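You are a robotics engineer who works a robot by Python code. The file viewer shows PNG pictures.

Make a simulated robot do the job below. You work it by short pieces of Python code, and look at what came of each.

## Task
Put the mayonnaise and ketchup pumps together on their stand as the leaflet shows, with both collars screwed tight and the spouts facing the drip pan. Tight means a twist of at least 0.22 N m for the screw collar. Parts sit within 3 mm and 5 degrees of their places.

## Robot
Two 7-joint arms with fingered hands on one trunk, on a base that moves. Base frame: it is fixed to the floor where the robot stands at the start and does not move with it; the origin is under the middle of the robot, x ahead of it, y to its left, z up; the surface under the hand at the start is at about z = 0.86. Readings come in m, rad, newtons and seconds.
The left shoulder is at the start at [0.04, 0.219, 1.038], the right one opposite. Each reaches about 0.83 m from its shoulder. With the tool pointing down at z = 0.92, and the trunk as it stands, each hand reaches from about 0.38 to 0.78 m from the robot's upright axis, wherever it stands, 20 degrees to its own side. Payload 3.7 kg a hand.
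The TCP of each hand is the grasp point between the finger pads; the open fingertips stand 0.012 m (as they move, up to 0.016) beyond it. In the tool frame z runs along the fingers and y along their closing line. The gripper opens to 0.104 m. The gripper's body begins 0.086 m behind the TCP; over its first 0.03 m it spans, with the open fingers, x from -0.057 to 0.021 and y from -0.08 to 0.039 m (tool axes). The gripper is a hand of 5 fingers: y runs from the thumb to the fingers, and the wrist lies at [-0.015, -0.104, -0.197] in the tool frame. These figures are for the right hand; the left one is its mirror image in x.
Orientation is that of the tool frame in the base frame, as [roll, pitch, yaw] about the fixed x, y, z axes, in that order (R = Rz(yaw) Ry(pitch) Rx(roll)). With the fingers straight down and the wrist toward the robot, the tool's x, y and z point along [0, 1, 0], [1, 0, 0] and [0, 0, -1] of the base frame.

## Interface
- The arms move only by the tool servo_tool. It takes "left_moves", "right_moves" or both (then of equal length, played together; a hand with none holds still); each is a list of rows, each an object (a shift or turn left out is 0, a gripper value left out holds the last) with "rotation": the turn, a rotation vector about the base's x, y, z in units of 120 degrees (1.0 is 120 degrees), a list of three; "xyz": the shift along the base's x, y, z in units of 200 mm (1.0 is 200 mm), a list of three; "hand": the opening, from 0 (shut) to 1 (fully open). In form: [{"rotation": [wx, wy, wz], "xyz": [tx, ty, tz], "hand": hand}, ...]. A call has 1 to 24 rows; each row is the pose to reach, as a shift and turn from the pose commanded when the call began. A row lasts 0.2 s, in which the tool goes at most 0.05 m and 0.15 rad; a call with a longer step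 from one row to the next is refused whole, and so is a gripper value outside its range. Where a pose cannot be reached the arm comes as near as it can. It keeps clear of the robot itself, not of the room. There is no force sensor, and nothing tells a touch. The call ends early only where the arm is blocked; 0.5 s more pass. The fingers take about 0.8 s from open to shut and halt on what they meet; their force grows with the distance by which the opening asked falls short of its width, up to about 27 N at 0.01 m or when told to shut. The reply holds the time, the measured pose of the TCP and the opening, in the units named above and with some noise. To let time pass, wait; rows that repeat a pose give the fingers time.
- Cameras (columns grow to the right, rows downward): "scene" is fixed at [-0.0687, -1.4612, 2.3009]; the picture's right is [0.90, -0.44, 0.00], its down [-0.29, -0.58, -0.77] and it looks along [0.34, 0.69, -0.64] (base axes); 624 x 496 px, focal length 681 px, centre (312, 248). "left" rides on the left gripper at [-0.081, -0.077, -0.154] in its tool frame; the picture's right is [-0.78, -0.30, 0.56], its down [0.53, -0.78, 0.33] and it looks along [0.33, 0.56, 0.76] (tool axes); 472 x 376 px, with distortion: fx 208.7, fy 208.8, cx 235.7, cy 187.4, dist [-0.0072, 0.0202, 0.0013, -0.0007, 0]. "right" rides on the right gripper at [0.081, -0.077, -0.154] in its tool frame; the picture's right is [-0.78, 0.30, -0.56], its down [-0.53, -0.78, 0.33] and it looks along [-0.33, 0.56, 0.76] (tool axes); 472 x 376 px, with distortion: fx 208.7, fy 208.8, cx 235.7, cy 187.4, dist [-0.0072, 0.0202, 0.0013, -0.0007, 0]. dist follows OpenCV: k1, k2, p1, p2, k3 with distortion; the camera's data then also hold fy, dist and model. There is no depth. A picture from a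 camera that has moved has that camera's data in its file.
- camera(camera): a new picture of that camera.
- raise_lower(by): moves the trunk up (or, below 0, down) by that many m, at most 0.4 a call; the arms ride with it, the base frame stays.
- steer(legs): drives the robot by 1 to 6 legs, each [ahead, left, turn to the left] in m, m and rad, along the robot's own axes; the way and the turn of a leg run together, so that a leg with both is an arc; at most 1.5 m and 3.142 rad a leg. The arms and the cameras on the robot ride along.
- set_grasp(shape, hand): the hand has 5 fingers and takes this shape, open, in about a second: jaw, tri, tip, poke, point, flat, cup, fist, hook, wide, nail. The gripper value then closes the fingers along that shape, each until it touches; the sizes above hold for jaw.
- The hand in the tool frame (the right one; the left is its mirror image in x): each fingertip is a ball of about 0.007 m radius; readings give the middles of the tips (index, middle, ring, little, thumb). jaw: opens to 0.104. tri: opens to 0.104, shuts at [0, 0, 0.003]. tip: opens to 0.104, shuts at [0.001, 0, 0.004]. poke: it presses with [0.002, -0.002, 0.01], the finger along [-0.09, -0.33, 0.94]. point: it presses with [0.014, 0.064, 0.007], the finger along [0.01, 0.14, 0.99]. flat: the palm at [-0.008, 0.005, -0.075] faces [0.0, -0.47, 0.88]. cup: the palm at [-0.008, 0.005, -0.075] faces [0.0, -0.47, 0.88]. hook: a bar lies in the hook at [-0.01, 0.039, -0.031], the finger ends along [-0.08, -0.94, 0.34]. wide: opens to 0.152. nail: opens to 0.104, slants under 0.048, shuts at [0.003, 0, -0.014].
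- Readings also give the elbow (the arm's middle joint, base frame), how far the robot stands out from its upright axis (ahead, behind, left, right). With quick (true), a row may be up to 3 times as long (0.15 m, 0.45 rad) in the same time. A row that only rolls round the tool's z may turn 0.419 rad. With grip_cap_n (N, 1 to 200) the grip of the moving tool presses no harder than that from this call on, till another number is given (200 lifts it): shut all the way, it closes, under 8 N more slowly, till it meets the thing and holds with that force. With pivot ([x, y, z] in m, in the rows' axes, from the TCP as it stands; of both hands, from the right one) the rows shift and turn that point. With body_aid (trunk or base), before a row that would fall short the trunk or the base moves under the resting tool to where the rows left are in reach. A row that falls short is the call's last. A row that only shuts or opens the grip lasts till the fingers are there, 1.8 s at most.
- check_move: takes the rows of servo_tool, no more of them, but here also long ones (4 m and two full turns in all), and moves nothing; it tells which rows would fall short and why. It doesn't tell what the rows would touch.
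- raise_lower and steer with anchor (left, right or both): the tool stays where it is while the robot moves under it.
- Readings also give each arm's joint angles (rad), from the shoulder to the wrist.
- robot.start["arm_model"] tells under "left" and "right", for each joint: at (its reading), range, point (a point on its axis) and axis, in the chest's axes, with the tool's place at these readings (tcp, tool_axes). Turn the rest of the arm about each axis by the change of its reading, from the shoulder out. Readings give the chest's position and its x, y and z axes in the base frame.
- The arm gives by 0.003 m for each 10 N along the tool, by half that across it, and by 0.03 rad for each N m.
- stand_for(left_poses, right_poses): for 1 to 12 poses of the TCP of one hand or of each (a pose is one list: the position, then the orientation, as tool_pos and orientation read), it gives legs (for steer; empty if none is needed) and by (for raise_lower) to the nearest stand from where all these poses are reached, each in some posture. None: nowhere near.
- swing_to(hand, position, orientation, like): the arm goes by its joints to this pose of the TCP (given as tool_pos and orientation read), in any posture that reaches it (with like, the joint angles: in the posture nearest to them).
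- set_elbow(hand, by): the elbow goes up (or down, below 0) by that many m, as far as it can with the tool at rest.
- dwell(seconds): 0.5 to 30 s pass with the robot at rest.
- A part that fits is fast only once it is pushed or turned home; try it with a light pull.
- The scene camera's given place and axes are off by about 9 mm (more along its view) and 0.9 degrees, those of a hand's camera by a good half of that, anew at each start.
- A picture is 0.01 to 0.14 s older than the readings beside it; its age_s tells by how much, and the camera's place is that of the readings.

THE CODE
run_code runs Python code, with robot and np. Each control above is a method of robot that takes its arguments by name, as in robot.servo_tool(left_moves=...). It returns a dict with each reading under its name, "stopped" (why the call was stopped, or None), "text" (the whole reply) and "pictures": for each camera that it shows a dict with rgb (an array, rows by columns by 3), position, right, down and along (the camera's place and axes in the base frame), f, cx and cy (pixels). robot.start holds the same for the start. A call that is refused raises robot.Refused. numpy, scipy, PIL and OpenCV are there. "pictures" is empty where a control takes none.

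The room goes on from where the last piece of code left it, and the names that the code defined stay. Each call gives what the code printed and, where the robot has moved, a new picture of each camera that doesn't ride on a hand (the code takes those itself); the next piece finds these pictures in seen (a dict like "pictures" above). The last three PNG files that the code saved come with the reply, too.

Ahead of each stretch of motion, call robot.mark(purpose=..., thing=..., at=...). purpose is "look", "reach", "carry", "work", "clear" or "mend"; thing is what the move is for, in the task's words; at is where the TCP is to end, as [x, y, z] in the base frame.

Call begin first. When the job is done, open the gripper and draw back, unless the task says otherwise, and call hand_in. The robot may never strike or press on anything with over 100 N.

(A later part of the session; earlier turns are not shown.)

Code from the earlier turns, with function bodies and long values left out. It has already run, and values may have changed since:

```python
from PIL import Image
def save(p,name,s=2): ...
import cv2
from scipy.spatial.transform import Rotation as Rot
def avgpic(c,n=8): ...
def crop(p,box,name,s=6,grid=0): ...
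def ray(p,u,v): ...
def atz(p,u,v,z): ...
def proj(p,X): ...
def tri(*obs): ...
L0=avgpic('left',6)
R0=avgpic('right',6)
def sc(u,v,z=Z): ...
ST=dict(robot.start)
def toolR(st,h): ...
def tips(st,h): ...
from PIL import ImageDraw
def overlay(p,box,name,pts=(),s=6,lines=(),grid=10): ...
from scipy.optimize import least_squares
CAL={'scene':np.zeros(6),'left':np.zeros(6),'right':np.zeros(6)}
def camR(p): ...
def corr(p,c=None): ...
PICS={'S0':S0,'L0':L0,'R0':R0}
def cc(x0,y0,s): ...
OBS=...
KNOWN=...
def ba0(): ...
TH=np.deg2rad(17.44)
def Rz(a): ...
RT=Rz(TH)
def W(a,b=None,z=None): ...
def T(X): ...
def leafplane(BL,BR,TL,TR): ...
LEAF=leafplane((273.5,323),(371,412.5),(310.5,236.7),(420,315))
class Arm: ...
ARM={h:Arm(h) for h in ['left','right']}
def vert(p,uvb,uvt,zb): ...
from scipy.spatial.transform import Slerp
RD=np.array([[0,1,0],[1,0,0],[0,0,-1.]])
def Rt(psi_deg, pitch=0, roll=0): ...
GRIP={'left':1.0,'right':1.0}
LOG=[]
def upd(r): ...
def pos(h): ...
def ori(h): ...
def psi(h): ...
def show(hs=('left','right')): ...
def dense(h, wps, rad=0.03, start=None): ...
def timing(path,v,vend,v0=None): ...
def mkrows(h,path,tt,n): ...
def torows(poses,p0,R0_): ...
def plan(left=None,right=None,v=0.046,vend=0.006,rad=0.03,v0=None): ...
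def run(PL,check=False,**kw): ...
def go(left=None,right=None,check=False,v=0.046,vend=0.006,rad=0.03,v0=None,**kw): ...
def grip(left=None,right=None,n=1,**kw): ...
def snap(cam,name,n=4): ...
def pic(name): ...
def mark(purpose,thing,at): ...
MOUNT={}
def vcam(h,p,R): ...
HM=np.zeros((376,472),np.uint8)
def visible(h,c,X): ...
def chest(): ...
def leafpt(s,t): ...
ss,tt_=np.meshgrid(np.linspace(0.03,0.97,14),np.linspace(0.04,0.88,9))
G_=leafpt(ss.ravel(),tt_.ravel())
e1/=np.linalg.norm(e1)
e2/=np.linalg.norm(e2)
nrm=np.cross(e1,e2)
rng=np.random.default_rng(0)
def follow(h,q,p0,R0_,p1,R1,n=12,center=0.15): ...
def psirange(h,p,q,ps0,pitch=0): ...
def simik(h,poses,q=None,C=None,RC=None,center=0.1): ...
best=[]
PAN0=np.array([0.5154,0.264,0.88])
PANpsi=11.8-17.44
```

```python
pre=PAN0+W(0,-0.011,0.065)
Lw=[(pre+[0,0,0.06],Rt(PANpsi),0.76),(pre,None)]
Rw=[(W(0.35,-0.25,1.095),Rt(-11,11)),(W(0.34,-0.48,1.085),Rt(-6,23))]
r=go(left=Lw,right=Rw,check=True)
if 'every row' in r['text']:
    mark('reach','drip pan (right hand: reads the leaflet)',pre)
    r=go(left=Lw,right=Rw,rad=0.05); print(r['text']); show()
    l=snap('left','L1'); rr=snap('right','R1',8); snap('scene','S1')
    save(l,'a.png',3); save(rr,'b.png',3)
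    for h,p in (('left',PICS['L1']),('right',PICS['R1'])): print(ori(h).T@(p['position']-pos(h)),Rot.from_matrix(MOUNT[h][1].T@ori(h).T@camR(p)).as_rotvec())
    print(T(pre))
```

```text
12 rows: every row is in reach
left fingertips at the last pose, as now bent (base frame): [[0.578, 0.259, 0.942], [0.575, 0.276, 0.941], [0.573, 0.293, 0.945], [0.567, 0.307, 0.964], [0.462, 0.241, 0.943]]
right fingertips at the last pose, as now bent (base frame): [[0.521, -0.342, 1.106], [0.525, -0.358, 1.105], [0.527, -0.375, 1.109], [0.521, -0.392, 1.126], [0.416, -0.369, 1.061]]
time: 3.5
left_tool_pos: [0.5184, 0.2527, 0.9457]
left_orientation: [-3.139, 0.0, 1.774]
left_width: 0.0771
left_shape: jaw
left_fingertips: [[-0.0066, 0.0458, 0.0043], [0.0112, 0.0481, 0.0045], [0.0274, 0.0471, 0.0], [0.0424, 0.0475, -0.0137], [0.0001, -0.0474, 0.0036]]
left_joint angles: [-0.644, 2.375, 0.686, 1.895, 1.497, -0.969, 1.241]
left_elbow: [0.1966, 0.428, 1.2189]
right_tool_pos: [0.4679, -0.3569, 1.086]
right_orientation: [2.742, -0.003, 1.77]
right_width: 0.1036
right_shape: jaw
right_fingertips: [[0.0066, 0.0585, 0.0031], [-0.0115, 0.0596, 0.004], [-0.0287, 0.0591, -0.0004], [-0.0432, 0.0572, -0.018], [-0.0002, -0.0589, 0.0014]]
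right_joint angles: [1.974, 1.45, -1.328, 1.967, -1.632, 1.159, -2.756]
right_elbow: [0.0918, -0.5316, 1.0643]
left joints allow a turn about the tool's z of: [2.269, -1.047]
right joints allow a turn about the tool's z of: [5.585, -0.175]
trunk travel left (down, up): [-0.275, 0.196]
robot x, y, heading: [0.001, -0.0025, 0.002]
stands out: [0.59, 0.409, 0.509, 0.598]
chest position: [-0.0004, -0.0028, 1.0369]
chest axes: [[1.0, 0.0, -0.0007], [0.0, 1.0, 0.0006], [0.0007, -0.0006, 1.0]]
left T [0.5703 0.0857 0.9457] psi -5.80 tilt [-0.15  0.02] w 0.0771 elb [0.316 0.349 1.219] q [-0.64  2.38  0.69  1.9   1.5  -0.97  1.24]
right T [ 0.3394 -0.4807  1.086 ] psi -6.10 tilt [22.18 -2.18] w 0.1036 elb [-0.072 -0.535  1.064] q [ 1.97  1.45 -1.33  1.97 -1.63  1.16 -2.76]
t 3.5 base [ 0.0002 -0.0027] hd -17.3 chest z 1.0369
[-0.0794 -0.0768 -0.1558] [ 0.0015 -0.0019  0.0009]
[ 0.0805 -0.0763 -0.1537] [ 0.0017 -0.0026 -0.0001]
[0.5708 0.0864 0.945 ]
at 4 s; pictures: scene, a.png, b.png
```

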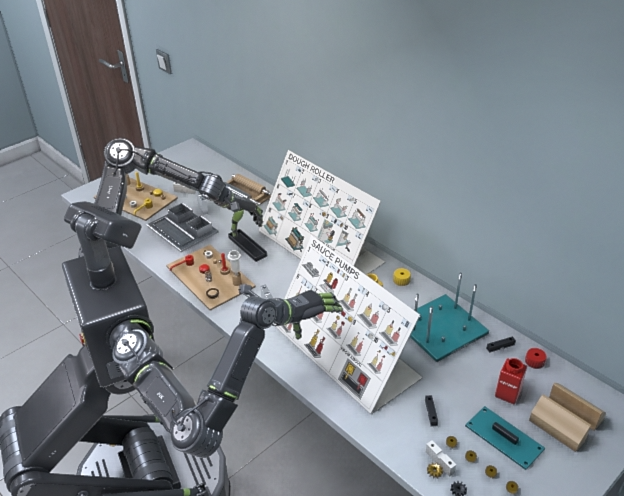

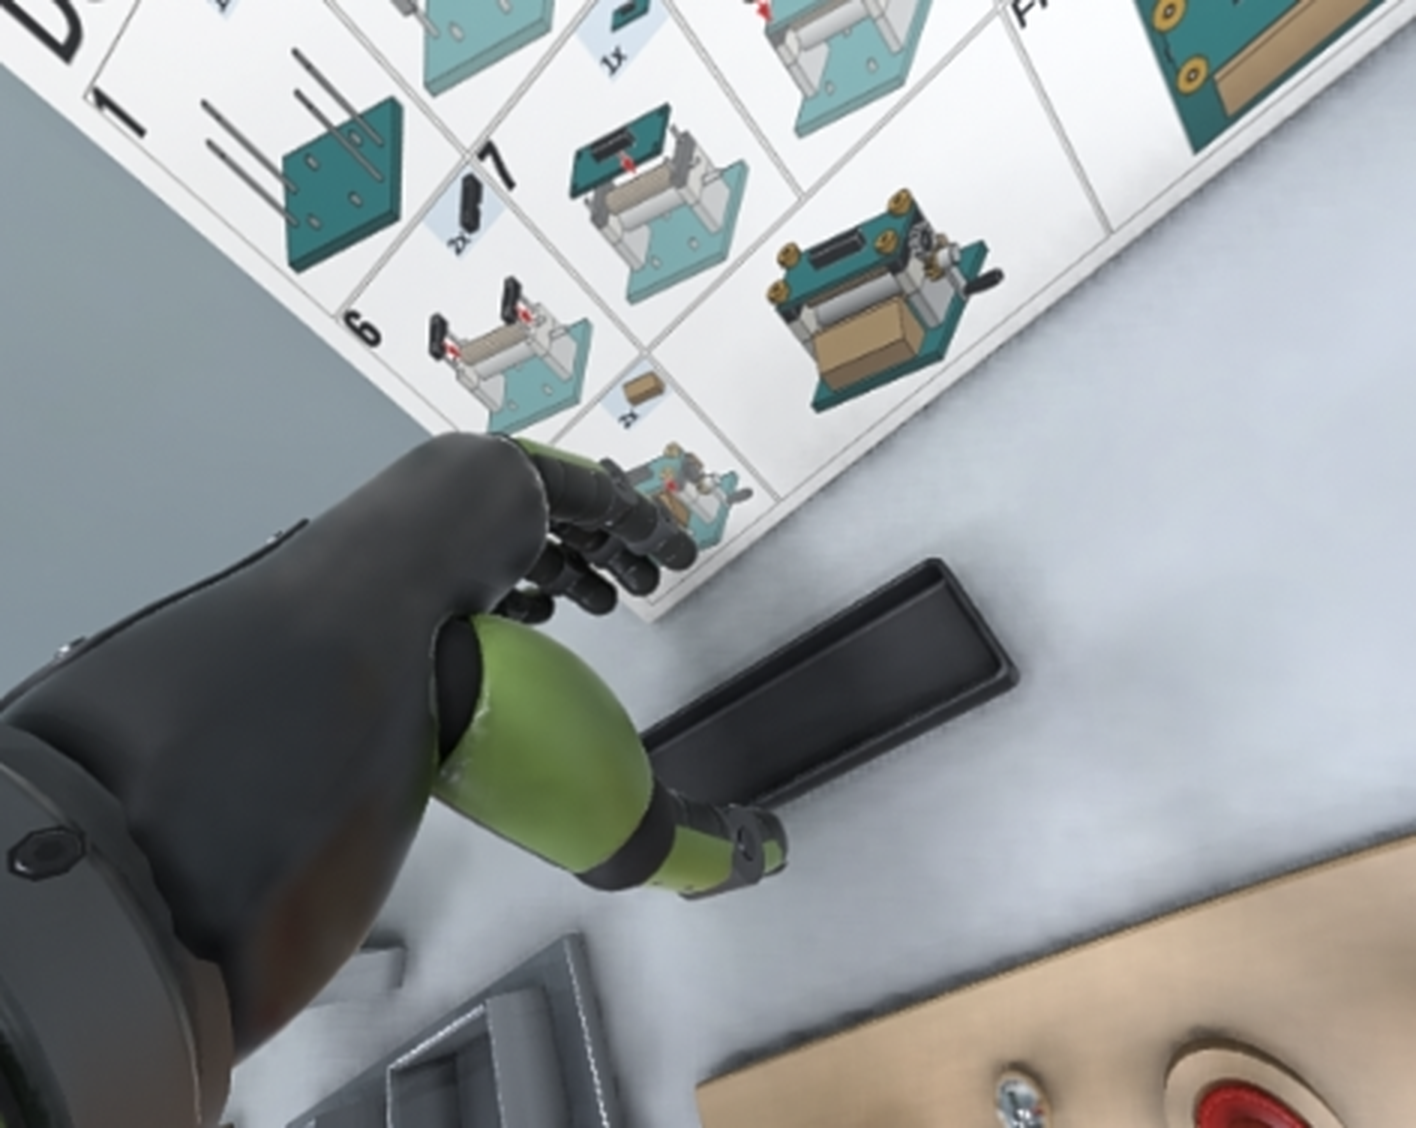

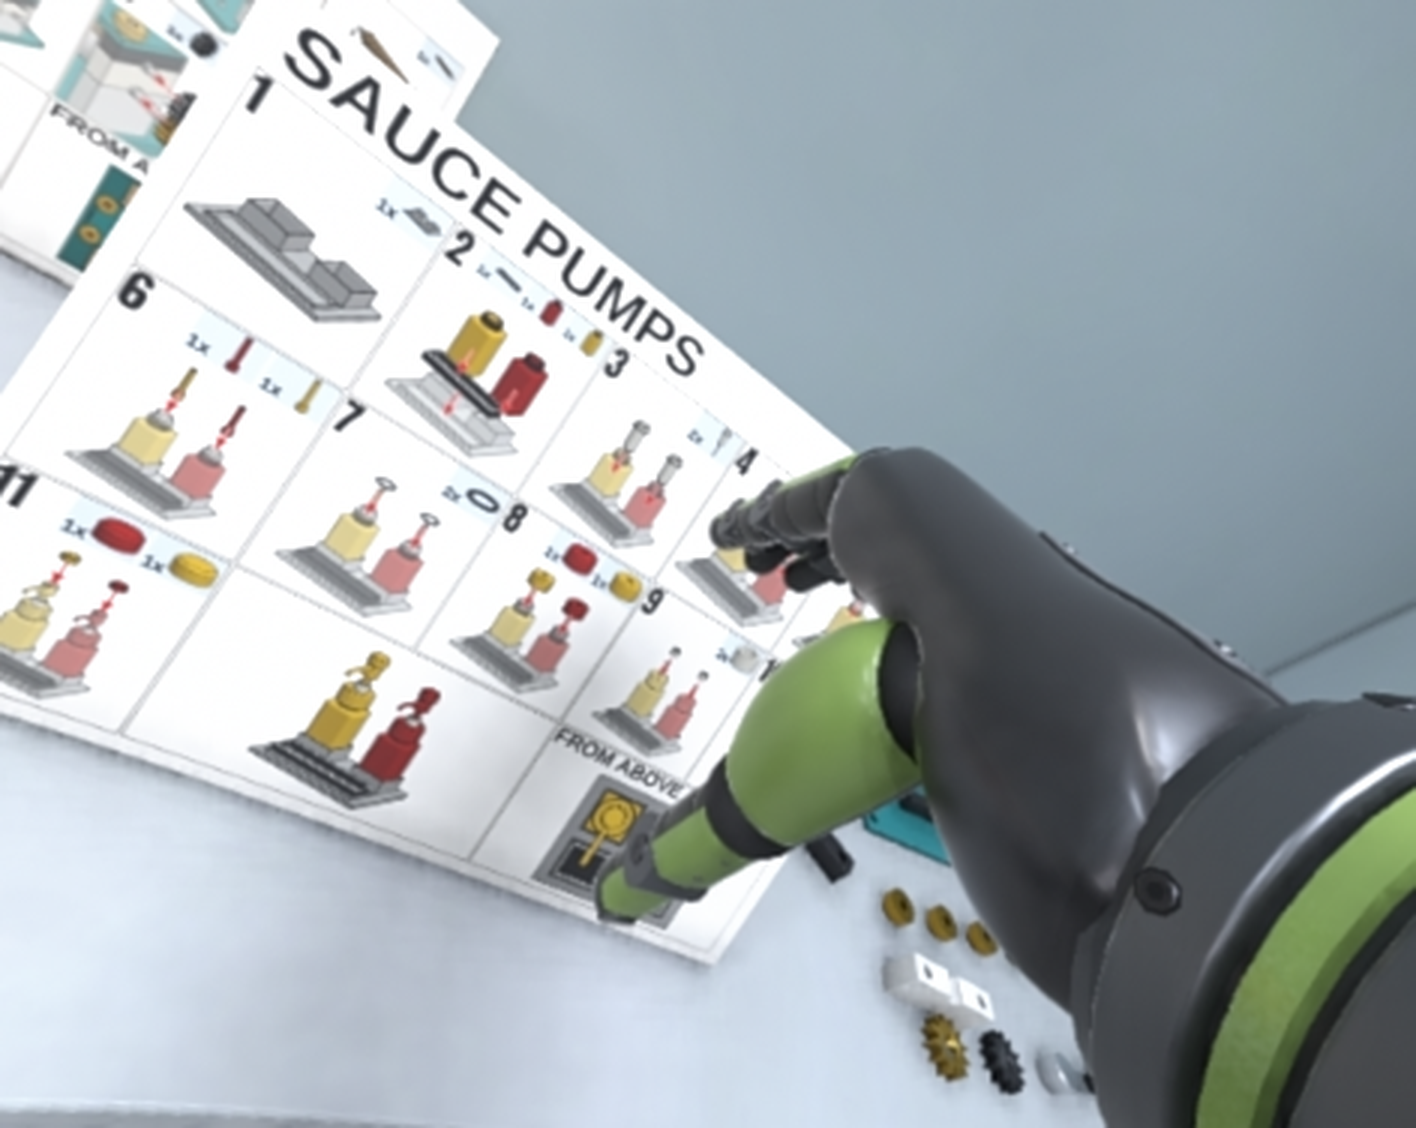

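```python
def rectify(p,O,ex,ey,w,h,res,mask=False,interp=cv2.INTER_CUBIC):
    nx,ny=int(round(w/res)),int(round(h/res)); gx,gy=np.meshgrid((np.arange(nx)+.5)*res,(np.arange(ny)+.5)*res)
    X=O+gx.reshape(-1,1)*ex+gy.reshape(-1,1)*ey; uv=proj(p,X).astype(np.float32)
    c=(X-p['position'])@np.array([p['right'],p['down'],p['along']]).T
    bad=(c[:,2]<0.01)|(np.hypot(c[:,0],c[:,1])>1.6*c[:,2]); uv[bad]=-10
    mx,my=uv[:,0].reshape(ny,nx),uv[:,1].reshape(ny,nx)
    im=cv2.remap(p['rgb'],mx,my,interp)
    if not mask: return im
    M=np.ones(p['rgb'].shape[:2],np.uint8)
    if p['cam']!='scene': M=1-cv2.dilate(HM if p['cam']=='right' else np.ascontiguousarray(HM[:,::-1]),np.ones((17,17),np.uint8))
    M[:2]=0;M[-2:]=0;M[:,:2]=0;M[:,-2:]=0
    return im,cv2.remap(M,mx,my,cv2.INTER_NEAREST)
im=rectify(pic('R1'),LEAF[3]-0.01*e1+0.01*e2,e1,-e2,0.445,0.315,0.0003); Image.fromarray(im).save('a.png')
DOUGH=W(np.array([[0.655,0.137,0.864],[0.653,-0.283,0.864],[0.8046,-0.2829,1.1226],[0.8072,0.1354,1.122]]))
def frame(Q):
    a=(Q[1]-Q[0]);a/=np.linalg.norm(a);b=(Q[3]-Q[0]);b-=a*(a@b);b/=np.linalg.norm(b);return a,b
d1,d2=frame(DOUGH)
ims=[rectify(pic(k),DOUGH[3],d1,-d2,0.42,0.3,0.0008) for k in ['L0','L1','R0','R1','S0','S1']]
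Image.fromarray(np.vstack([np.hstack(ims[:3]),np.hstack(ims[3:])])).save('b.png')
```

```text
at 4 s; pictures: a.png, b.png
```

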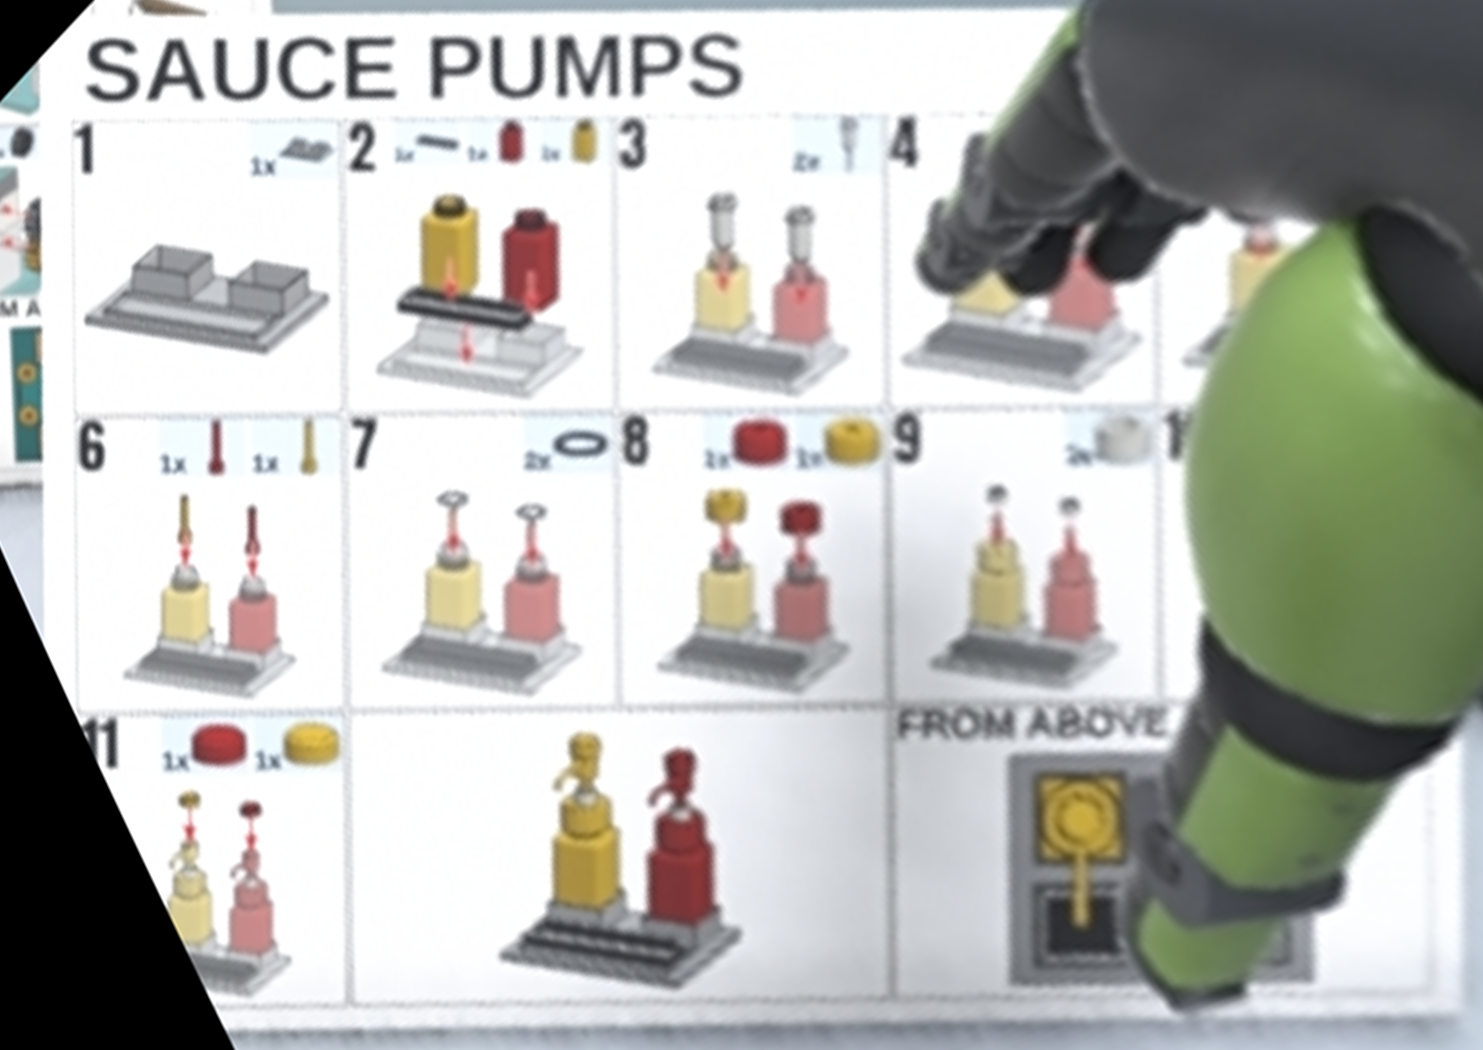

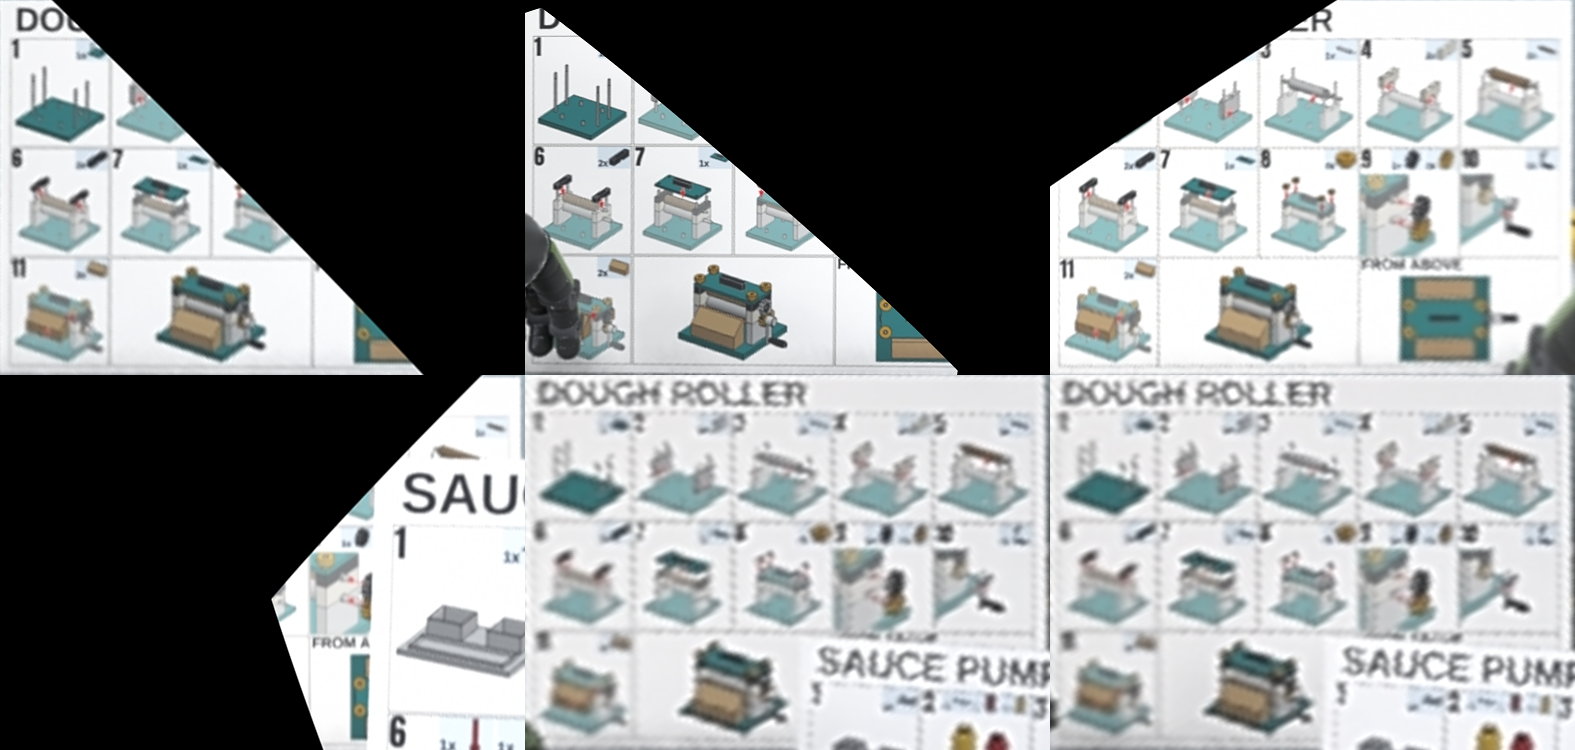

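```python
from scipy import ndimage as ndi
PLANES={'dough':dict(Q=DOUGH),'sauce':dict(Q=LEAF)}
def plane_occluded(name,p,X):
    # True where the sauce leaflet hides X
    if name=='sauce': return False
    o=p['position']; d=X-o; den=d@nrm; t=((LEAF[0]-o)@nrm)/den
    if not 0<t<1: return False
    Y=o+t*d-LEAF[0]; return -0.03<Y@e1<0.46 and -0.03<Y@e2<0.325
def subpix(M):
    _,mx,_,(x,y)=cv2.minMaxLoc(M)
    if x in(0,M.shape[1]-1) or y in(0,M.shape[0]-1): return None,0
    g=np.array([M[y,x+1]-M[y,x-1],M[y+1,x]-M[y-1,x]])/2; hxy=(M[y+1,x+1]+M[y-1,x-1]-M[y+1,x-1]-M[y-1,x+1])/4
    H=np.array([[M[y,x+1]+M[y,x-1]-2*mx,hxy],[hxy,M[y+1,x]+M[y-1,x]-2*mx]])
    if np.linalg.eigvalsh(H).max()>-2e-3: return None,0
    return np.array([x,y])-np.linalg.solve(H,g),mx
AUTO={}
def match_plane(name,keys,srch=10):
    Q=PLANES[name]['Q']; a,b=frame(Q); res=0.001; O=Q[3]-0.03*a+0.03*b; hw=17
    R={}
    for k in keys:
        p=pic(k); im,m=rectify(p,O,a,-b,0.48,0.36,res,True)
        if m.sum()>2000 and (p['position']-O)@np.cross(a,b)>0.08: R[k]=(im.astype(np.float32),m,p)
    cs=[(x,y) for x in range(30+28,30+400,27) for y in range(30+22,30+285,27)]
    for n in [n for n in AUTO if n.startswith(name)]: del AUTO[n]
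    for (x,y) in cs:
        X=O+(x+.5)*res*a-(y+.5)*res*b; c=[]
        for k,(im,m,p) in R.items():
            if m[y-hw-3:y+hw+4,x-hw-3:x+hw+4].all() and not plane_occluded(name,p,X):
                uv=proj(p,X); sv=np.linalg.svd(np.stack([proj(p,X+res*a)-uv,proj(p,X+res*b)-uv]),compute_uv=False)[1]
                if sv>0.22: c.append((sv,k))
        if len(c)<2: continue
        c.sort(reverse=True); s0,k0=c[0]; o={k0:(*proj(R[k0][2],X),0.2)}
        for s,k in c[1:]:
            sg=np.sqrt(max(0.8**2,(0.7/s)**2-(0.7/s0)**2+0.8**2))
            tp=cv2.GaussianBlur(R[k0][0][y-hw-8:y+hw+9,x-hw-8:x+hw+9],(0,0),sg)[8:-8,8:-8]
            if tp.std((0,1)).mean()<10: continue
            w=cv2.GaussianBlur(R[k][0][y-hw-srch:y+hw+srch+1,x-hw-srch:x+hw+srch+1],(0,0),0.8)
            d,mx=subpix(cv2.matchTemplate(w,tp,cv2.TM_CCOEFF_NORMED))
            if mx>0.9: d=d-srch; o[k]=(*proj(R[k][2],X+d[0]*res*a-d[1]*res*b),0.2)
        if len(o)>1: AUTO['%s_%d_%d'%(name,x,y)]=dict(obs=o,X=X,plane=name)
    from collections import Counter
    print(name,Counter(k for n,v in AUTO.items() if n.startswith(name) for k in v['obs']))
DP={}   # per-picture pose corrections
def corr(p,c=None,own=True):
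    raw=p.get('raw',p); c=CAL[raw['cam']] if c is None else c
    if own and raw.get('name') in DP: c=c+DP[raw['name']]
    R=camR(raw); q=dict(raw); q['raw']=raw
    q['position']=np.array(raw['position'])+R@c[3:]; R2=R@Rot.from_rotvec(c[:3]).as_matrix()
    q['right'],q['down'],q['along']=R2.T; return q
for k in PICS: PICS[k]['name']=k
ST0=dict(robot.start); 
for k in('L0','R0','S0'): PICS[k]['st']=ST0
def snap(cam,name,n=4):
    p=avgpic(cam,n); p['cam']=cam; p['name']=name; p['st']=dict(ST); PICS[name]=p; return corr(p)
XP={}
def ba(src='cam',sp=0.0005,sr=0.001,verbose=True,commit=True):
    pts_={n:dict(obs={k:(*uv,0.5) for k,uv in o.items()},plane=None,X=XP.get(n)) for n,o in OBS.items()}; pts_.update(AUTO)
    names=list(pts_); keys=sorted({k for v in pts_.values() for k in v['obs']}|{k[0] for k in KNOWN}); ki={k:i for i,k in enumerate(keys)}
    cams=['scene','left','right']; ci=np.array([cams.index(PICS[k]['cam']) for k in keys])
    Rg=[];Pg=[]
    for k in keys:
        p=PICS[k]
        if src=='cam' or p['cam']=='scene': Rg.append(camR(p));Pg.append(p['position'])
        else: h=p['cam'];R=toolR(p['st'],h);Rg.append(R@MOUNT[h][1]);Pg.append(np.array(p['st'][h+'_tool_pos'])+R@MOUNT[h][0])
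    Rg,Pg=np.array(Rg),np.array(Pg)
    X0=np.array([v['X'] if v['X'] is not None else tri(*[(pic(k),u[0],u[1]) for k,u in v['obs'].items()])[0] for v in pts_.values()])
    ob=[(ki[k],j,*u) for j,v in enumerate(pts_.values()) for k,u in v['obs'].items()]+[(ki[k],len(names)+j,*uv,s) for j,(k,X,uv,s) in enumerate(KNOWN)]
    ob=np.array(ob); oi,oj=ob[:,0].astype(int),ob[:,1].astype(int); XK=np.array([k[1] for k in KNOWN])
    I=np.array([[p['f'],p.get('fy',p['f']),p['cx'],p['cy'],*(p['dist'][:4] if 'dist' in p else [0,0,0,0])] for p in(PICS[k] for k in keys)])[oi]
    pl=list(PLANES); pj=[j for j,v in enumerate(pts_.values()) if v['plane']]; pk=np.array([pl.index(pts_[names[j]]['plane']) for j in pj],int)
    FR=np.array([[PLANES[n]['Q'].mean(0),*frame(PLANES[n]['Q']),np.cross(*frame(PLANES[n]['Q']))] for n in pl])
    nk=len(keys);o1=18;o2=o1+6*nk;o3=o2+3*len(pl)
    sig=np.array([[1e-6]*6 if c==0 else [sr]*3+[sp]*3 for c in ci])
    def res(x):
        cal=x[:18].reshape(3,6); dp=x[o1:o2].reshape(-1,6); pp=x[o2:o3].reshape(-1,3); X=np.r_[x[o3:].reshape(-1,3),XK]
        c=cal[ci]+dp; R=Rg@Rot.from_rotvec(c[:,:3]).as_matrix(); Pp=Pg+np.einsum('nij,nj->ni',Rg,c[:,3:])
        C=np.einsum('nji,nj->ni',R[oi],X[oj]-Pp[oi]); u,v=C[:,0]/C[:,2],C[:,1]/C[:,2]; r2=u*u+v*v; a=1+I[:,4]*r2+I[:,5]*r2*r2
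        U=I[:,0]*(u*a+2*I[:,6]*u*v+I[:,7]*(r2+2*u*u))+I[:,2]; V=I[:,1]*(v*a+I[:,6]*(r2+2*v*v)+2*I[:,7]*u*v)+I[:,3]
        L=np.einsum('nij,nj->ni',FR[pk,1:],X[pj]-FR[pk,0])
        return np.r_[np.stack([(U-ob[:,2])/ob[:,4],(V-ob[:,3])/ob[:,4]],1).ravel(),(L[:,2]-pp[pk,0]-pp[pk,1]*L[:,0]-pp[pk,2]*L[:,1])/0.0001,(dp/sig).ravel(),(cal/np.array([[.016]*3+[.009]*3,[.008]*3+[.004]*3,[.008]*3+[.004]*3])).ravel()]
    x=np.r_[CAL['scene'],CAL['left'],CAL['right'],np.zeros(6*nk+3*len(pl)),X0.ravel()]; no=2*len(ob); npt=len(names)
    rowpt=np.r_[np.repeat(oj,2),pj].astype(int); rowpic=np.r_[np.repeat(oi,2),-np.ones(len(pj),int),np.repeat(np.arange(nk),6)].astype(int)
    import scipy.sparse as sps
    for it in range(8):
        r=res(x); rr=[];cc_=[];vv=[]; eps=1e-7
        for j in list(range(18))+list(range(o2,o3)):
            y=x.copy();y[j]+=eps;d=(res(y)-r)/eps;i=np.nonzero(d)[0];rr.append(i);cc_.append(np.full(len(i),j));vv.append(d[i])
        for j in range(6):
            y=x.copy();y[o1+j:o2:6]+=eps;d=(res(y)-r)/eps;i=np.nonzero(rowpic>=0)[0];rr.append(i);cc_.append(o1+6*rowpic[i]+j);vv.append(d[i])
        for j in range(3):
            y=x.copy();y[o3+j::3]+=eps;d=(res(y)-r)/eps;i=np.nonzero(rowpt<npt)[0];rr.append(i);cc_.append(o3+3*rowpt[i]+j);vv.append(d[i])
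        w=np.ones(len(r)); w[:no]=1/np.sqrt(1+(r[:no]/2)**2) if it>1 else 1
        J=sps.diags(w)@sps.csr_matrix((np.concatenate(vv),(np.concatenate(rr),np.concatenate(cc_))),shape=(len(r),len(x)))
        H=(J.T@J).toarray()+1e-3*np.eye(len(x)); x=x-np.linalg.solve(H,J.T@(w*r))
    r=res(x); cov=np.linalg.inv(H); dp=x[o1:o2].reshape(-1,6)
    print(src,'obs rms',np.sqrt(np.mean(r[:no]**2)).round(2),'pose chi2',np.sum((dp/sig)**2).round(1),'n',6*(ci>0).sum(),'cost',np.sum((w*r)**2).round(1))
    for i,c in enumerate(cams): print(c,x[6*i:6*i+6],'+-',np.sqrt(np.diag(cov))[6*i:6*i+6])
    if verbose:
        for k,d in zip(keys,dp):
            if PICS[k]['cam']!='scene': print('  ',k,np.round(d*1000,1))
    if commit and src=='cam':
        for i,c in enumerate(cams): CAL[c]=x[6*i:6*i+6]
        for k,d in zip(keys,dp): DP[k]=d
        for n,X in zip(names,x[o3:].reshape(-1,3)):
            if n in OBS: XP[n]=X
            else: AUTO[n]['X']=X
        for n,F,pp in zip(pl,FR,x[o2:o3].reshape(-1,3)):
            Q=PLANES[n]['Q'];L=(Q-F[0])@F[1:].T; PLANES[n]['Q']=Q+(pp[0]+pp[1]*L[:,0]+pp[2]*L[:,1]-L[:,2])[:,None]*F[3]
for it in range(2):
    match_plane('dough',['L0','L1','R0','R1','S1']); match_plane('sauce',['R0','R1','S0']); ba('cam')
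ba('read')
for n,X in XP.items(): print(n,T(X))
```

```text
dough Counter({'R0': 83, 'S1': 75, 'L0': 41, 'L1': 30})
sauce Counter({'R1': 68, 'S0': 68})
cam obs rms 0.46 pose chi2 3.1 n 24 cost 121.6
scene [ 0.0223 -0.0117  0.0132  0.0057 -0.0015  0.0057] +- [0.0024 0.0021 0.0026 0.0044 0.0047 0.0044]
left [0.0007 0.004  0.0003 0.0034 0.0015 0.0037] +- [0.0026 0.0025 0.0022 0.001  0.001  0.0012]
right [ 0.0017  0.0014  0.0093  0.0019 -0.002  -0.0057] +- [0.0032 0.0026 0.0025 0.0012 0.0012 0.0013]
   L0 [-0.1 -0.4  0.6 -0.1  0.3 -0.2]
   L1 [ 0.1  0.4 -0.6  0.2 -0.2  0.3]
   R0 [-0.1  0.3 -0.3  0.1  0.1  0.1]
   R1 [ 0.1 -0.3  0.5 -0.1 -0.1 -0.2]
dough Counter({'R0': 84, 'S1': 71, 'L0': 41, 'L1': 30})
sauce Counter({'R1': 67, 'S0': 67})
cam obs rms 0.48 pose chi2 2.9 n 24 cost 117.7
scene [ 0.0225 -0.0114  0.0125  0.005  -0.0011  0.0057] +- [0.0024 0.0021 0.0026 0.0045 0.0047 0.0044]
left [0.0006 0.0041 0.0002 0.0034 0.0016 0.0036] +- [0.0026 0.0026 0.0022 0.001  0.001  0.0012]
right [ 0.001   0.0013  0.0088  0.0019 -0.0023 -0.0058] +- [0.0032 0.0026 0.0025 0.0012 0.0012 0.0013]
   L0 [-0.1 -0.3  0.6 -0.1  0.2 -0.2]
   L1 [ 0.1  0.4 -0.6  0.2 -0.2  0.2]
   R0 [ 0.   0.3 -0.4  0.1  0.1  0.1]
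   R1 [-0.  -0.3  0.5 -0.1 -0.1 -0.2]
read obs rms 0.48 pose chi2 1.1 n 24 cost 113.9
scene [ 0.0207 -0.011   0.0122  0.0062 -0.0041 -0.0012] +- [0.0024 0.0021 0.0026 0.0045 0.0047 0.0044]
left [ 0.0009  0.0041 -0.0002  0.0027  0.0023  0.0036] +- [0.0026 0.0026 0.0022 0.001  0.001  0.0012]
right [ 0.0023  0.0019  0.0079  0.0021 -0.0018 -0.0051] +- [0.0032 0.0026 0.0025 0.0012 0.0012 0.0013]
   L0 [-0.   0.2  0.2  0.1  0.1  0. ]
   L1 [ 0.  -0.2 -0.2 -0.1 -0.1  0.1]
   R0 [ 0.2  0.4 -0.1  0.1 -0.1  0.1]
   R1 [-0.2 -0.4  0.2 -0.1  0.1 -0.2]
panBL [0.604  0.1786 0.88  ]
panBR [0.5877 0.0125 0.8801]
panFR [0.5402 0.0182 0.8819]
rball [0.4506 0.0847 0.8772]
rpeg [0.438  0.0997 0.8824]
rpiston [0.4329 0.04   0.9451]
rknob [0.3894 0.0934 0.8821]
g1 [0.6593 0.0493 0.8707]
g2 [ 0.7042 -0.0338  0.9433]
dBL [0.6573 0.1381 0.8651]
rboardFL [0.318  0.2046 0.868 ]
standFR [0.3946 0.2308 0.8702]
standFL [0.3948 0.4372 0.8697]
rring [0.4428 0.14   0.8849]
rspout [0.3787 0.1537 0.9007]
ycyl [0.4889 0.7236 0.9882]
yring [0.4249 0.5713 0.8827]
yball [0.4306 0.6351 0.8761]
at 4 s; pictures: none, as the robot has not moved
```

```python
from scipy.spatial import ConvexHull
def circ(c,r,n=72,R=None):
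    t=np.linspace(0,2*np.pi,n,endpoint=False); P_=np.stack([r*np.cos(t),r*np.sin(t),0*t],1)
    return np.array(c)+(P_ if R is None else P_@R.T)
def rect(c,la_,lb_,yaw,R=None):
    P_=np.array([[-1,-1,0],[1,-1,0],[1,1,0],[-1,1,0]])*[la_/2,lb_/2,0]; P_=np.concatenate([np.linspace(P_[i],P_[(i+1)%4],6) for i in range(4)])
    P_=P_@Rz(yaw).T
    return np.array(c)+(P_ if R is None else P_@R.T)
def handmask(p):
    if p['cam']=='scene': return np.zeros(p['rgb'].shape[:2],np.uint8)
    h=p['cam']; M=np.zeros((376,472),np.uint8)
    cv2.fillPoly(M,[(np.array([(825,475),(860,445),(930,443),(1000,510),(1290,700),(1416,685),(1416,1128),(1085,1128),(1065,1005),(975,920),(915,795),(800,850),(735,790),(735,735),(770,665),(865,615),(825,560)])/3).astype(np.int32)],1)
    if h=='left': M=np.ascontiguousarray(M[:,::-1])
    st=p['st']; uv=proj(p,tips(st,h)); f=(lambda u:u) if h=='right' else (lambda u:471-u)
    for i,(kx,ky) in enumerate([(283,162),(290,170),(295,180),(300,190),(262,262)]):
        cv2.line(M,(int(round(uv[i,0])),int(round(uv[i,1]))),(f(kx),ky),1,17 if i<4 else 26)
    return M
def edges(p,X,srch=3,test=None,excl=None,minG=6,hm=True,sel=None,chan=None,pol=0):
    uv=proj(p,X); H=uv[ConvexHull(uv).vertices]; H2=np.roll(H,-1,0); L=np.linalg.norm(H2-H,axis=1); s=np.r_[0,np.cumsum(L)]
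    t=np.linspace(0,s[-1],max(24,int(s[-1])),endpoint=False); i=np.searchsorted(s,t,'right')-1; d=(H2-H)[i]/L[i,None]; c=H[i]+d*(t-s[i])[:,None]; n=np.stack([d[:,1],-d[:,0]],1)
    o=np.arange(-srch-2,srch+2.01,0.25); g=c[:,None]+o[None,:,None]*n[:,None]
    im=p['rgb'].astype(np.float32); pr=np.stack([ndi.map_coordinates(im[...,k],[g[...,1],g[...,0]],order=3,mode='nearest') for k in range(3)],-1)
    pc=pr if chan is None else chan(pr)[...,None]
    gr=ndi.gaussian_filter1d(pc,1.6,axis=1,order=1)*4; G=np.sqrt((gr**2).mean(-1)) if pol==0 else np.maximum(0,-pol*gr.mean(-1))
    M=handmask(p) if hm else np.zeros(p['rgb'].shape[:2],np.uint8)
    for poly in (excl or []): cv2.fillPoly(M,[np.round(poly).astype(np.int32)],1)
    out=[]
    for k in range(len(t)):
        u,v=np.round(c[k]).astype(int)
        if u<2 or v<2 or u>M.shape[1]-3 or v>M.shape[0]-3 or M[v,u]: continue
        if sel is not None and not sel(c[k],n[k]): continue
        j=8+np.argmax((G[k]*np.exp(-0.5*(o/(1.5*srch))**2))[8:-8])
        while 7<j<len(o)-8 and max(G[k,j-1],G[k,j+1])>G[k,j]: j+=1 if G[k,j+1]>G[k,j-1] else -1
        if G[k,j]<minG or j<=7 or j>=len(o)-8: continue
        if test is not None and not test(pr[k,j-6],pr[k,j+6]): continue
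        den=G[k,j-1]-2*G[k,j]+G[k,j+1]; off=o[j]+(0.125*(G[k,j-1]-G[k,j+1])/den if den<0 else 0)
        out.append((*(c[k]+off*n[k]),*n[k]))
    return np.array(out).reshape(-1,4)
def fit(model,x0,sig,views,srchs=(4,2.5,1.5,1.5),name=None,s=6,quiet=False):
    # model(x)-> dict part->points ; views: list of (picture, part, options)
    x=np.array(x0,float);x0=x.copy();sig=np.array(sig,float)
    for sr in srchs:
        M=model(x); E=[edges(p,M[k],min(sr,o.get('maxs',99)),**{a:b for a,b in o.items() if a not in('w','maxs')}) for p,k,o in views]
        def res(y):
            M=model(y); r=[o.get('w',1)*((e[:,2:]@proj(p,M[k]).T).max(1)-(e[:,:2]*e[:,2:]).sum(1))/0.3 for (p,k,o),e in zip(views,E)]
            r=np.concatenate(r); r=np.sign(r)*np.sqrt(np.log1p(r*r))*0.5
            return np.r_[r,(y-x0)/sig]
        so=least_squares(res,x,x_scale=sig); x=so.x
    M=model(x); sd=np.sqrt(np.diag(np.linalg.pinv(so.jac.T@so.jac)))
    if not quiet:
        print('fit',x,'\n +-',sd)
        print('  ',[(p.get('name'),k,len(e),round(float(np.median(np.abs((e[:,2:]@proj(p,M[k]).T).max(1)-(e[:,:2]*e[:,2:]).sum(1)))),2) if len(e) else None) for (p,k,o),e in zip(views,E)])
    if name:
        tiles=[]
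        for nm in dict.fromkeys(p['name'] for p,k,o in views):
            vs=[(p,k,e) for (p,k,o),e in zip(views,E) if p['name']==nm]; p=vs[0][0]
            uv=np.concatenate([proj(p,M[k]) for _,k,_ in vs]); lo=np.maximum(uv.min(0)-8,0).astype(int); hi=np.minimum(uv.max(0)+8,p['rgb'].shape[1::-1]).astype(int)
            if (hi<=lo).any(): continue
            sc_=min(14,700/max(hi-lo)); im=Image.fromarray(p['rgb']).crop((*lo,*hi)).resize(tuple(((hi-lo)*sc_).astype(int)),Image.BICUBIC); d=ImageDraw.Draw(im); d.text((2,2),nm,fill=(255,0,255))
            for _,k,e in vs:
                u=proj(p,M[k]); u=u[ConvexHull(u).vertices]; u=(np.r_[u,u[:1]]-lo+.5)*sc_; d.line([tuple(a) for a in u],fill=(0,255,0))
                for a in (e[:,:2]-lo+.5)*sc_: d.ellipse([a[0]-1,a[1]-1,a[0]+1,a[1]+1],fill=(0,255,255))
            tiles.append(im)
        montage(tiles,name)
    return x
def montage(tiles,name,Wd=1500):
    x=y=hh=0;ps=[]
    for t in tiles:
        if x+t.width>Wd and x>0: x=0;y+=hh;hh=0
        ps.append((x,y));x+=t.width;hh=max(hh,t.height)
    im=Image.new('RGB',(max(p[0]+t.width for p,t in zip(ps,tiles)),y+hh))
    for p,t in zip(ps,tiles): im.paste(t,p)
    im.save(name)
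def panmodel(x):
    a,b,yaw,wa,wb,z0,z1=x; return {'s':np.r_[rect(W(a,b,z0),wa,wb,TH+yaw),rect(W(a,b,z1),wa,wb,TH+yaw)]}
dark=dict(test=lambda i,o:i.mean()<90 and o.mean()>110,pol=-1)
xpan=fit(panmodel,[0.572,0.098,-0.098,0.047,0.167,0.862,0.88],[.01,.01,.1,.01,.01,.003,.01],[(pic(k),'s',dark) for k in['L0','L1','R0','S1']],name='a.png')
print(np.rad2deg(xpan[2]))
```

```text
fit [ 0.573   0.0979 -0.1149  0.0464  0.1684  0.8636  0.8791] 
 +- [0.0002 0.0001 0.0031 0.0004 0.0002 0.0007 0.0004]
   [('L0', 's', 212, 0.07), ('L1', 's', 61, 0.09), ('R0', 's', 324, 0.09), ('S1', 's', 100, 0.14)]
-6.5850160068843495
at 4 s; pictures: a.png
```

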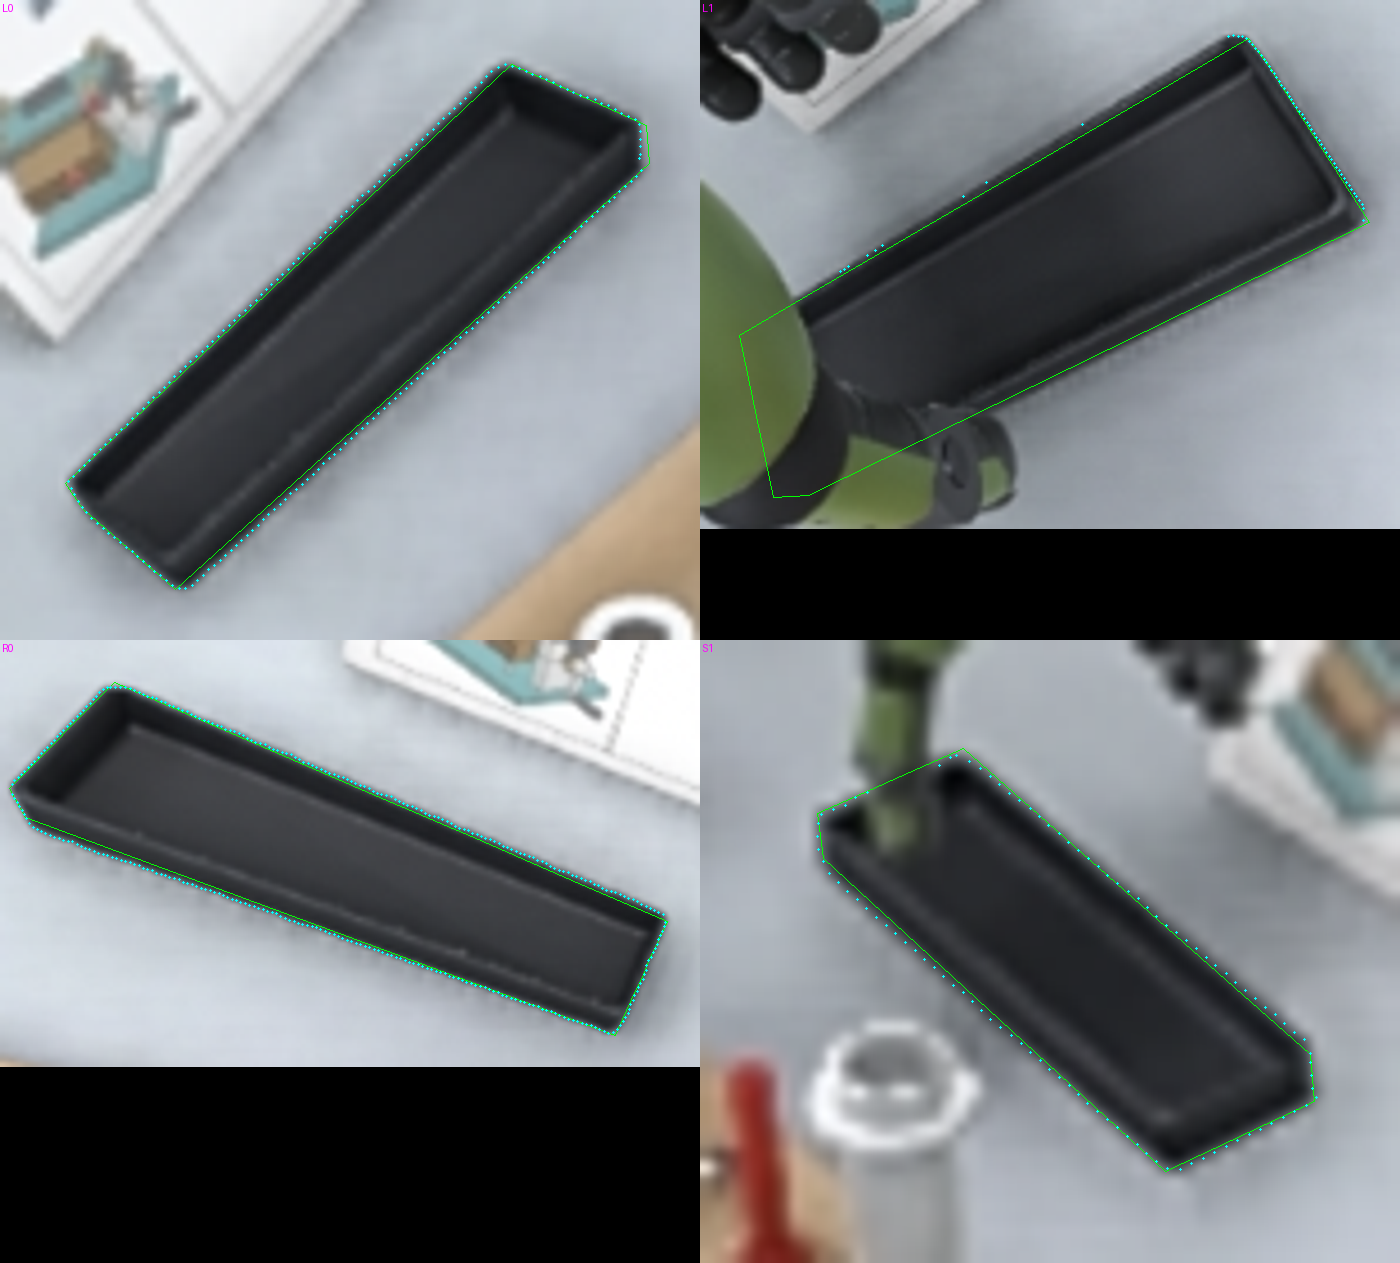

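```python
def sdist(uv,m):
    if len(m)==0: return np.zeros(0)
    eq=ConvexHull(uv).equations; return (m[:,:2]@eq[:,:2].T+eq[:,2]).max(1)
def fit(model,x0,sig,views,srchs=(4,2.5,1.5,1.5),name=None,quiet=False):
    x=np.array(x0,float);x0=x.copy();sig=np.array(sig,float)
    for sr in srchs:
        M=model(x); E=[edges(p,M[k],min(sr,o.get('maxs',99)),**{a:b for a,b in o.items() if a not in('w','maxs')}) for p,k,o in views]
        def res(y):
            M=model(y); r=np.concatenate([o.get('w',1)*sdist(proj(p,M[k]),e)/0.3 for (p,k,o),e in zip(views,E)]); r=np.sign(r)*np.sqrt(np.log1p(r*r))*0.5
            return np.r_[r,(y-x0)/sig]
        so=least_squares(res,x,x_scale=sig,max_nfev=30); x=so.x
    M=model(x); sd=np.sqrt(np.diag(np.linalg.pinv(so.jac.T@so.jac)))
    if not quiet:
        print('fit',x,'\n +-',sd)
        print('  ',[(p.get('name'),k,len(e),round(float(np.median(np.abs(sdist(proj(p,M[k]),e)))),2) if len(e) else None) for (p,k,o),e in zip(views,E)])
    if name:
        tiles=[]
        for nm in dict.fromkeys(p['name'] for p,k,o in views):
            vs=[(p,k,e) for (p,k,o),e in zip(views,E) if p['name']==nm]; p=vs[0][0]
            uv=np.concatenate([proj(p,M[k]) for _,k,_ in vs]); lo=np.maximum(uv.min(0)-8,0).astype(int); hi=np.minimum(uv.max(0)+8,p['rgb'].shape[1::-1]).astype(int)
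            if (hi<=lo).any(): continue
            sc_=min(12,TILE/max(hi-lo)); im=Image.fromarray(p['rgb']).crop((*lo,*hi)).resize(tuple(((hi-lo)*sc_).astype(int)),Image.BICUBIC); d=ImageDraw.Draw(im); d.text((2,2),nm,fill=(255,0,255))
            for _,k,e in vs:
                u=proj(p,M[k]); u=u[ConvexHull(u).vertices]; u=(np.r_[u,u[:1]]-lo+.5)*sc_; d.line([tuple(a) for a in u],fill=(0,255,0))
                for a in (e[:,:2]-lo+.5)*sc_: d.ellipse([a[0]-1,a[1]-1,a[0]+1,a[1]+1],fill=(0,255,255))
            tiles.append(im)
        montage(tiles,name)
    return x
TILE=490
xpan=fit(panmodel,[0.572,0.098,-0.098,0.047,0.167,0.862,0.88],[.01,.01,.1,.01,.01,.003,.01],[(pic(k),'s',dark) for k in['L0','L1','R0','S1']],name='a.png')
print(np.rad2deg(xpan[2]))
```

```text
fit [ 0.5735  0.0981 -0.0974  0.0503  0.1696  0.8637  0.878 ] 
 +- [0.0002 0.0001 0.001  0.0003 0.0003 0.0004 0.0005]
   [('L0', 's', 213, 0.07), ('L1', 's', 228, 0.12), ('R0', 's', 319, 0.1), ('S1', 's', 101, 0.18)]
-5.582080075687551
at 4 s; pictures: a.png
```

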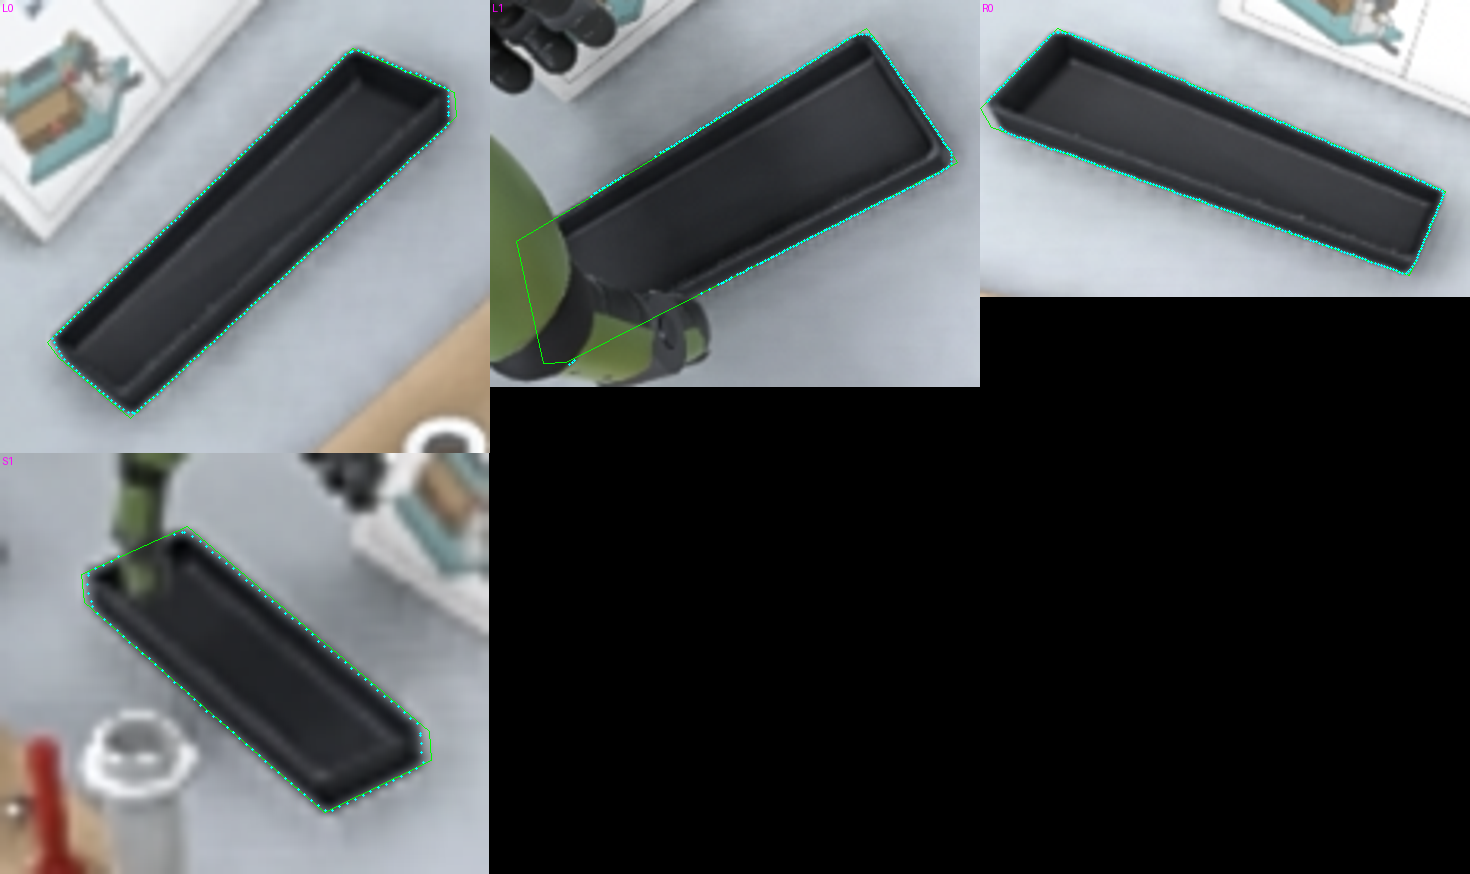

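```python
PANpsi=np.rad2deg(xpan[2]); Rg=Rt(PANpsi); g=W(xpan[0],xpan[1],0.878)-0.011*Rg[:,0]
mark('reach','drip pan',g)
r=go(left=[(g+[0,0,0.03],Rg,0.68),(g,None,0.62)],vend=0.004); show(['left'])
snap('left','L2')
r=grip(left=0.0,grip_cap_n=10); show(['left']); print(ST['left_fingertips'])
l=snap('left','L3'); 
montage([Image.fromarray(PICS[k]['rgb']).crop((130,90,420,340)).resize((725,625),Image.BICUBIC) for k in('L2','L3')],'a.png')
for k in('L2','L3'):
    p=PICS[k];R=toolR(p['st'],'left'); print(p['position'],R.T@(p['position']-p['st']['left_tool_pos']),Rot.from_matrix(MOUNT['left'][1].T@R.T@camR(p)).as_rotvec())
```

```text
left T [0.5733 0.0872 0.8767] psi -5.34 tilt [-0.2   0.08] w 0.0645 elb [0.337 0.345 1.197] q [-0.77  2.39  0.62  1.94  1.29 -0.87  1.43]
t 4.8 base [ 0.0002 -0.0027] hd -17.3 chest z 1.0369
left T [0.5733 0.0875 0.877 ] psi -5.34 tilt [-0.2   0.08] w 0.045 elb [0.337 0.345 1.197] q [-0.77  2.39  0.62  1.94  1.3  -0.87  1.43]
t 6.1 base [ 0.0002 -0.0027] hd -17.3 chest z 1.0369
[[-0.0058, 0.0289, 0.0038], [0.0111, 0.0285, 0.0043], [0.0281, 0.0283, 0.0011], [0.0423, 0.0261, -0.0121], [-0.0008, -0.0327, 0.0031]]
[0.4642 0.1582 1.0323] [-0.0826 -0.0762 -0.1554] [ 0.0028 -0.0008  0.    ]
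[0.4642 0.1585 1.0326] [-0.0826 -0.0761 -0.1554] [ 0.0026 -0.0007 -0.0008]
at 6 s; pictures: scene, a.png
```

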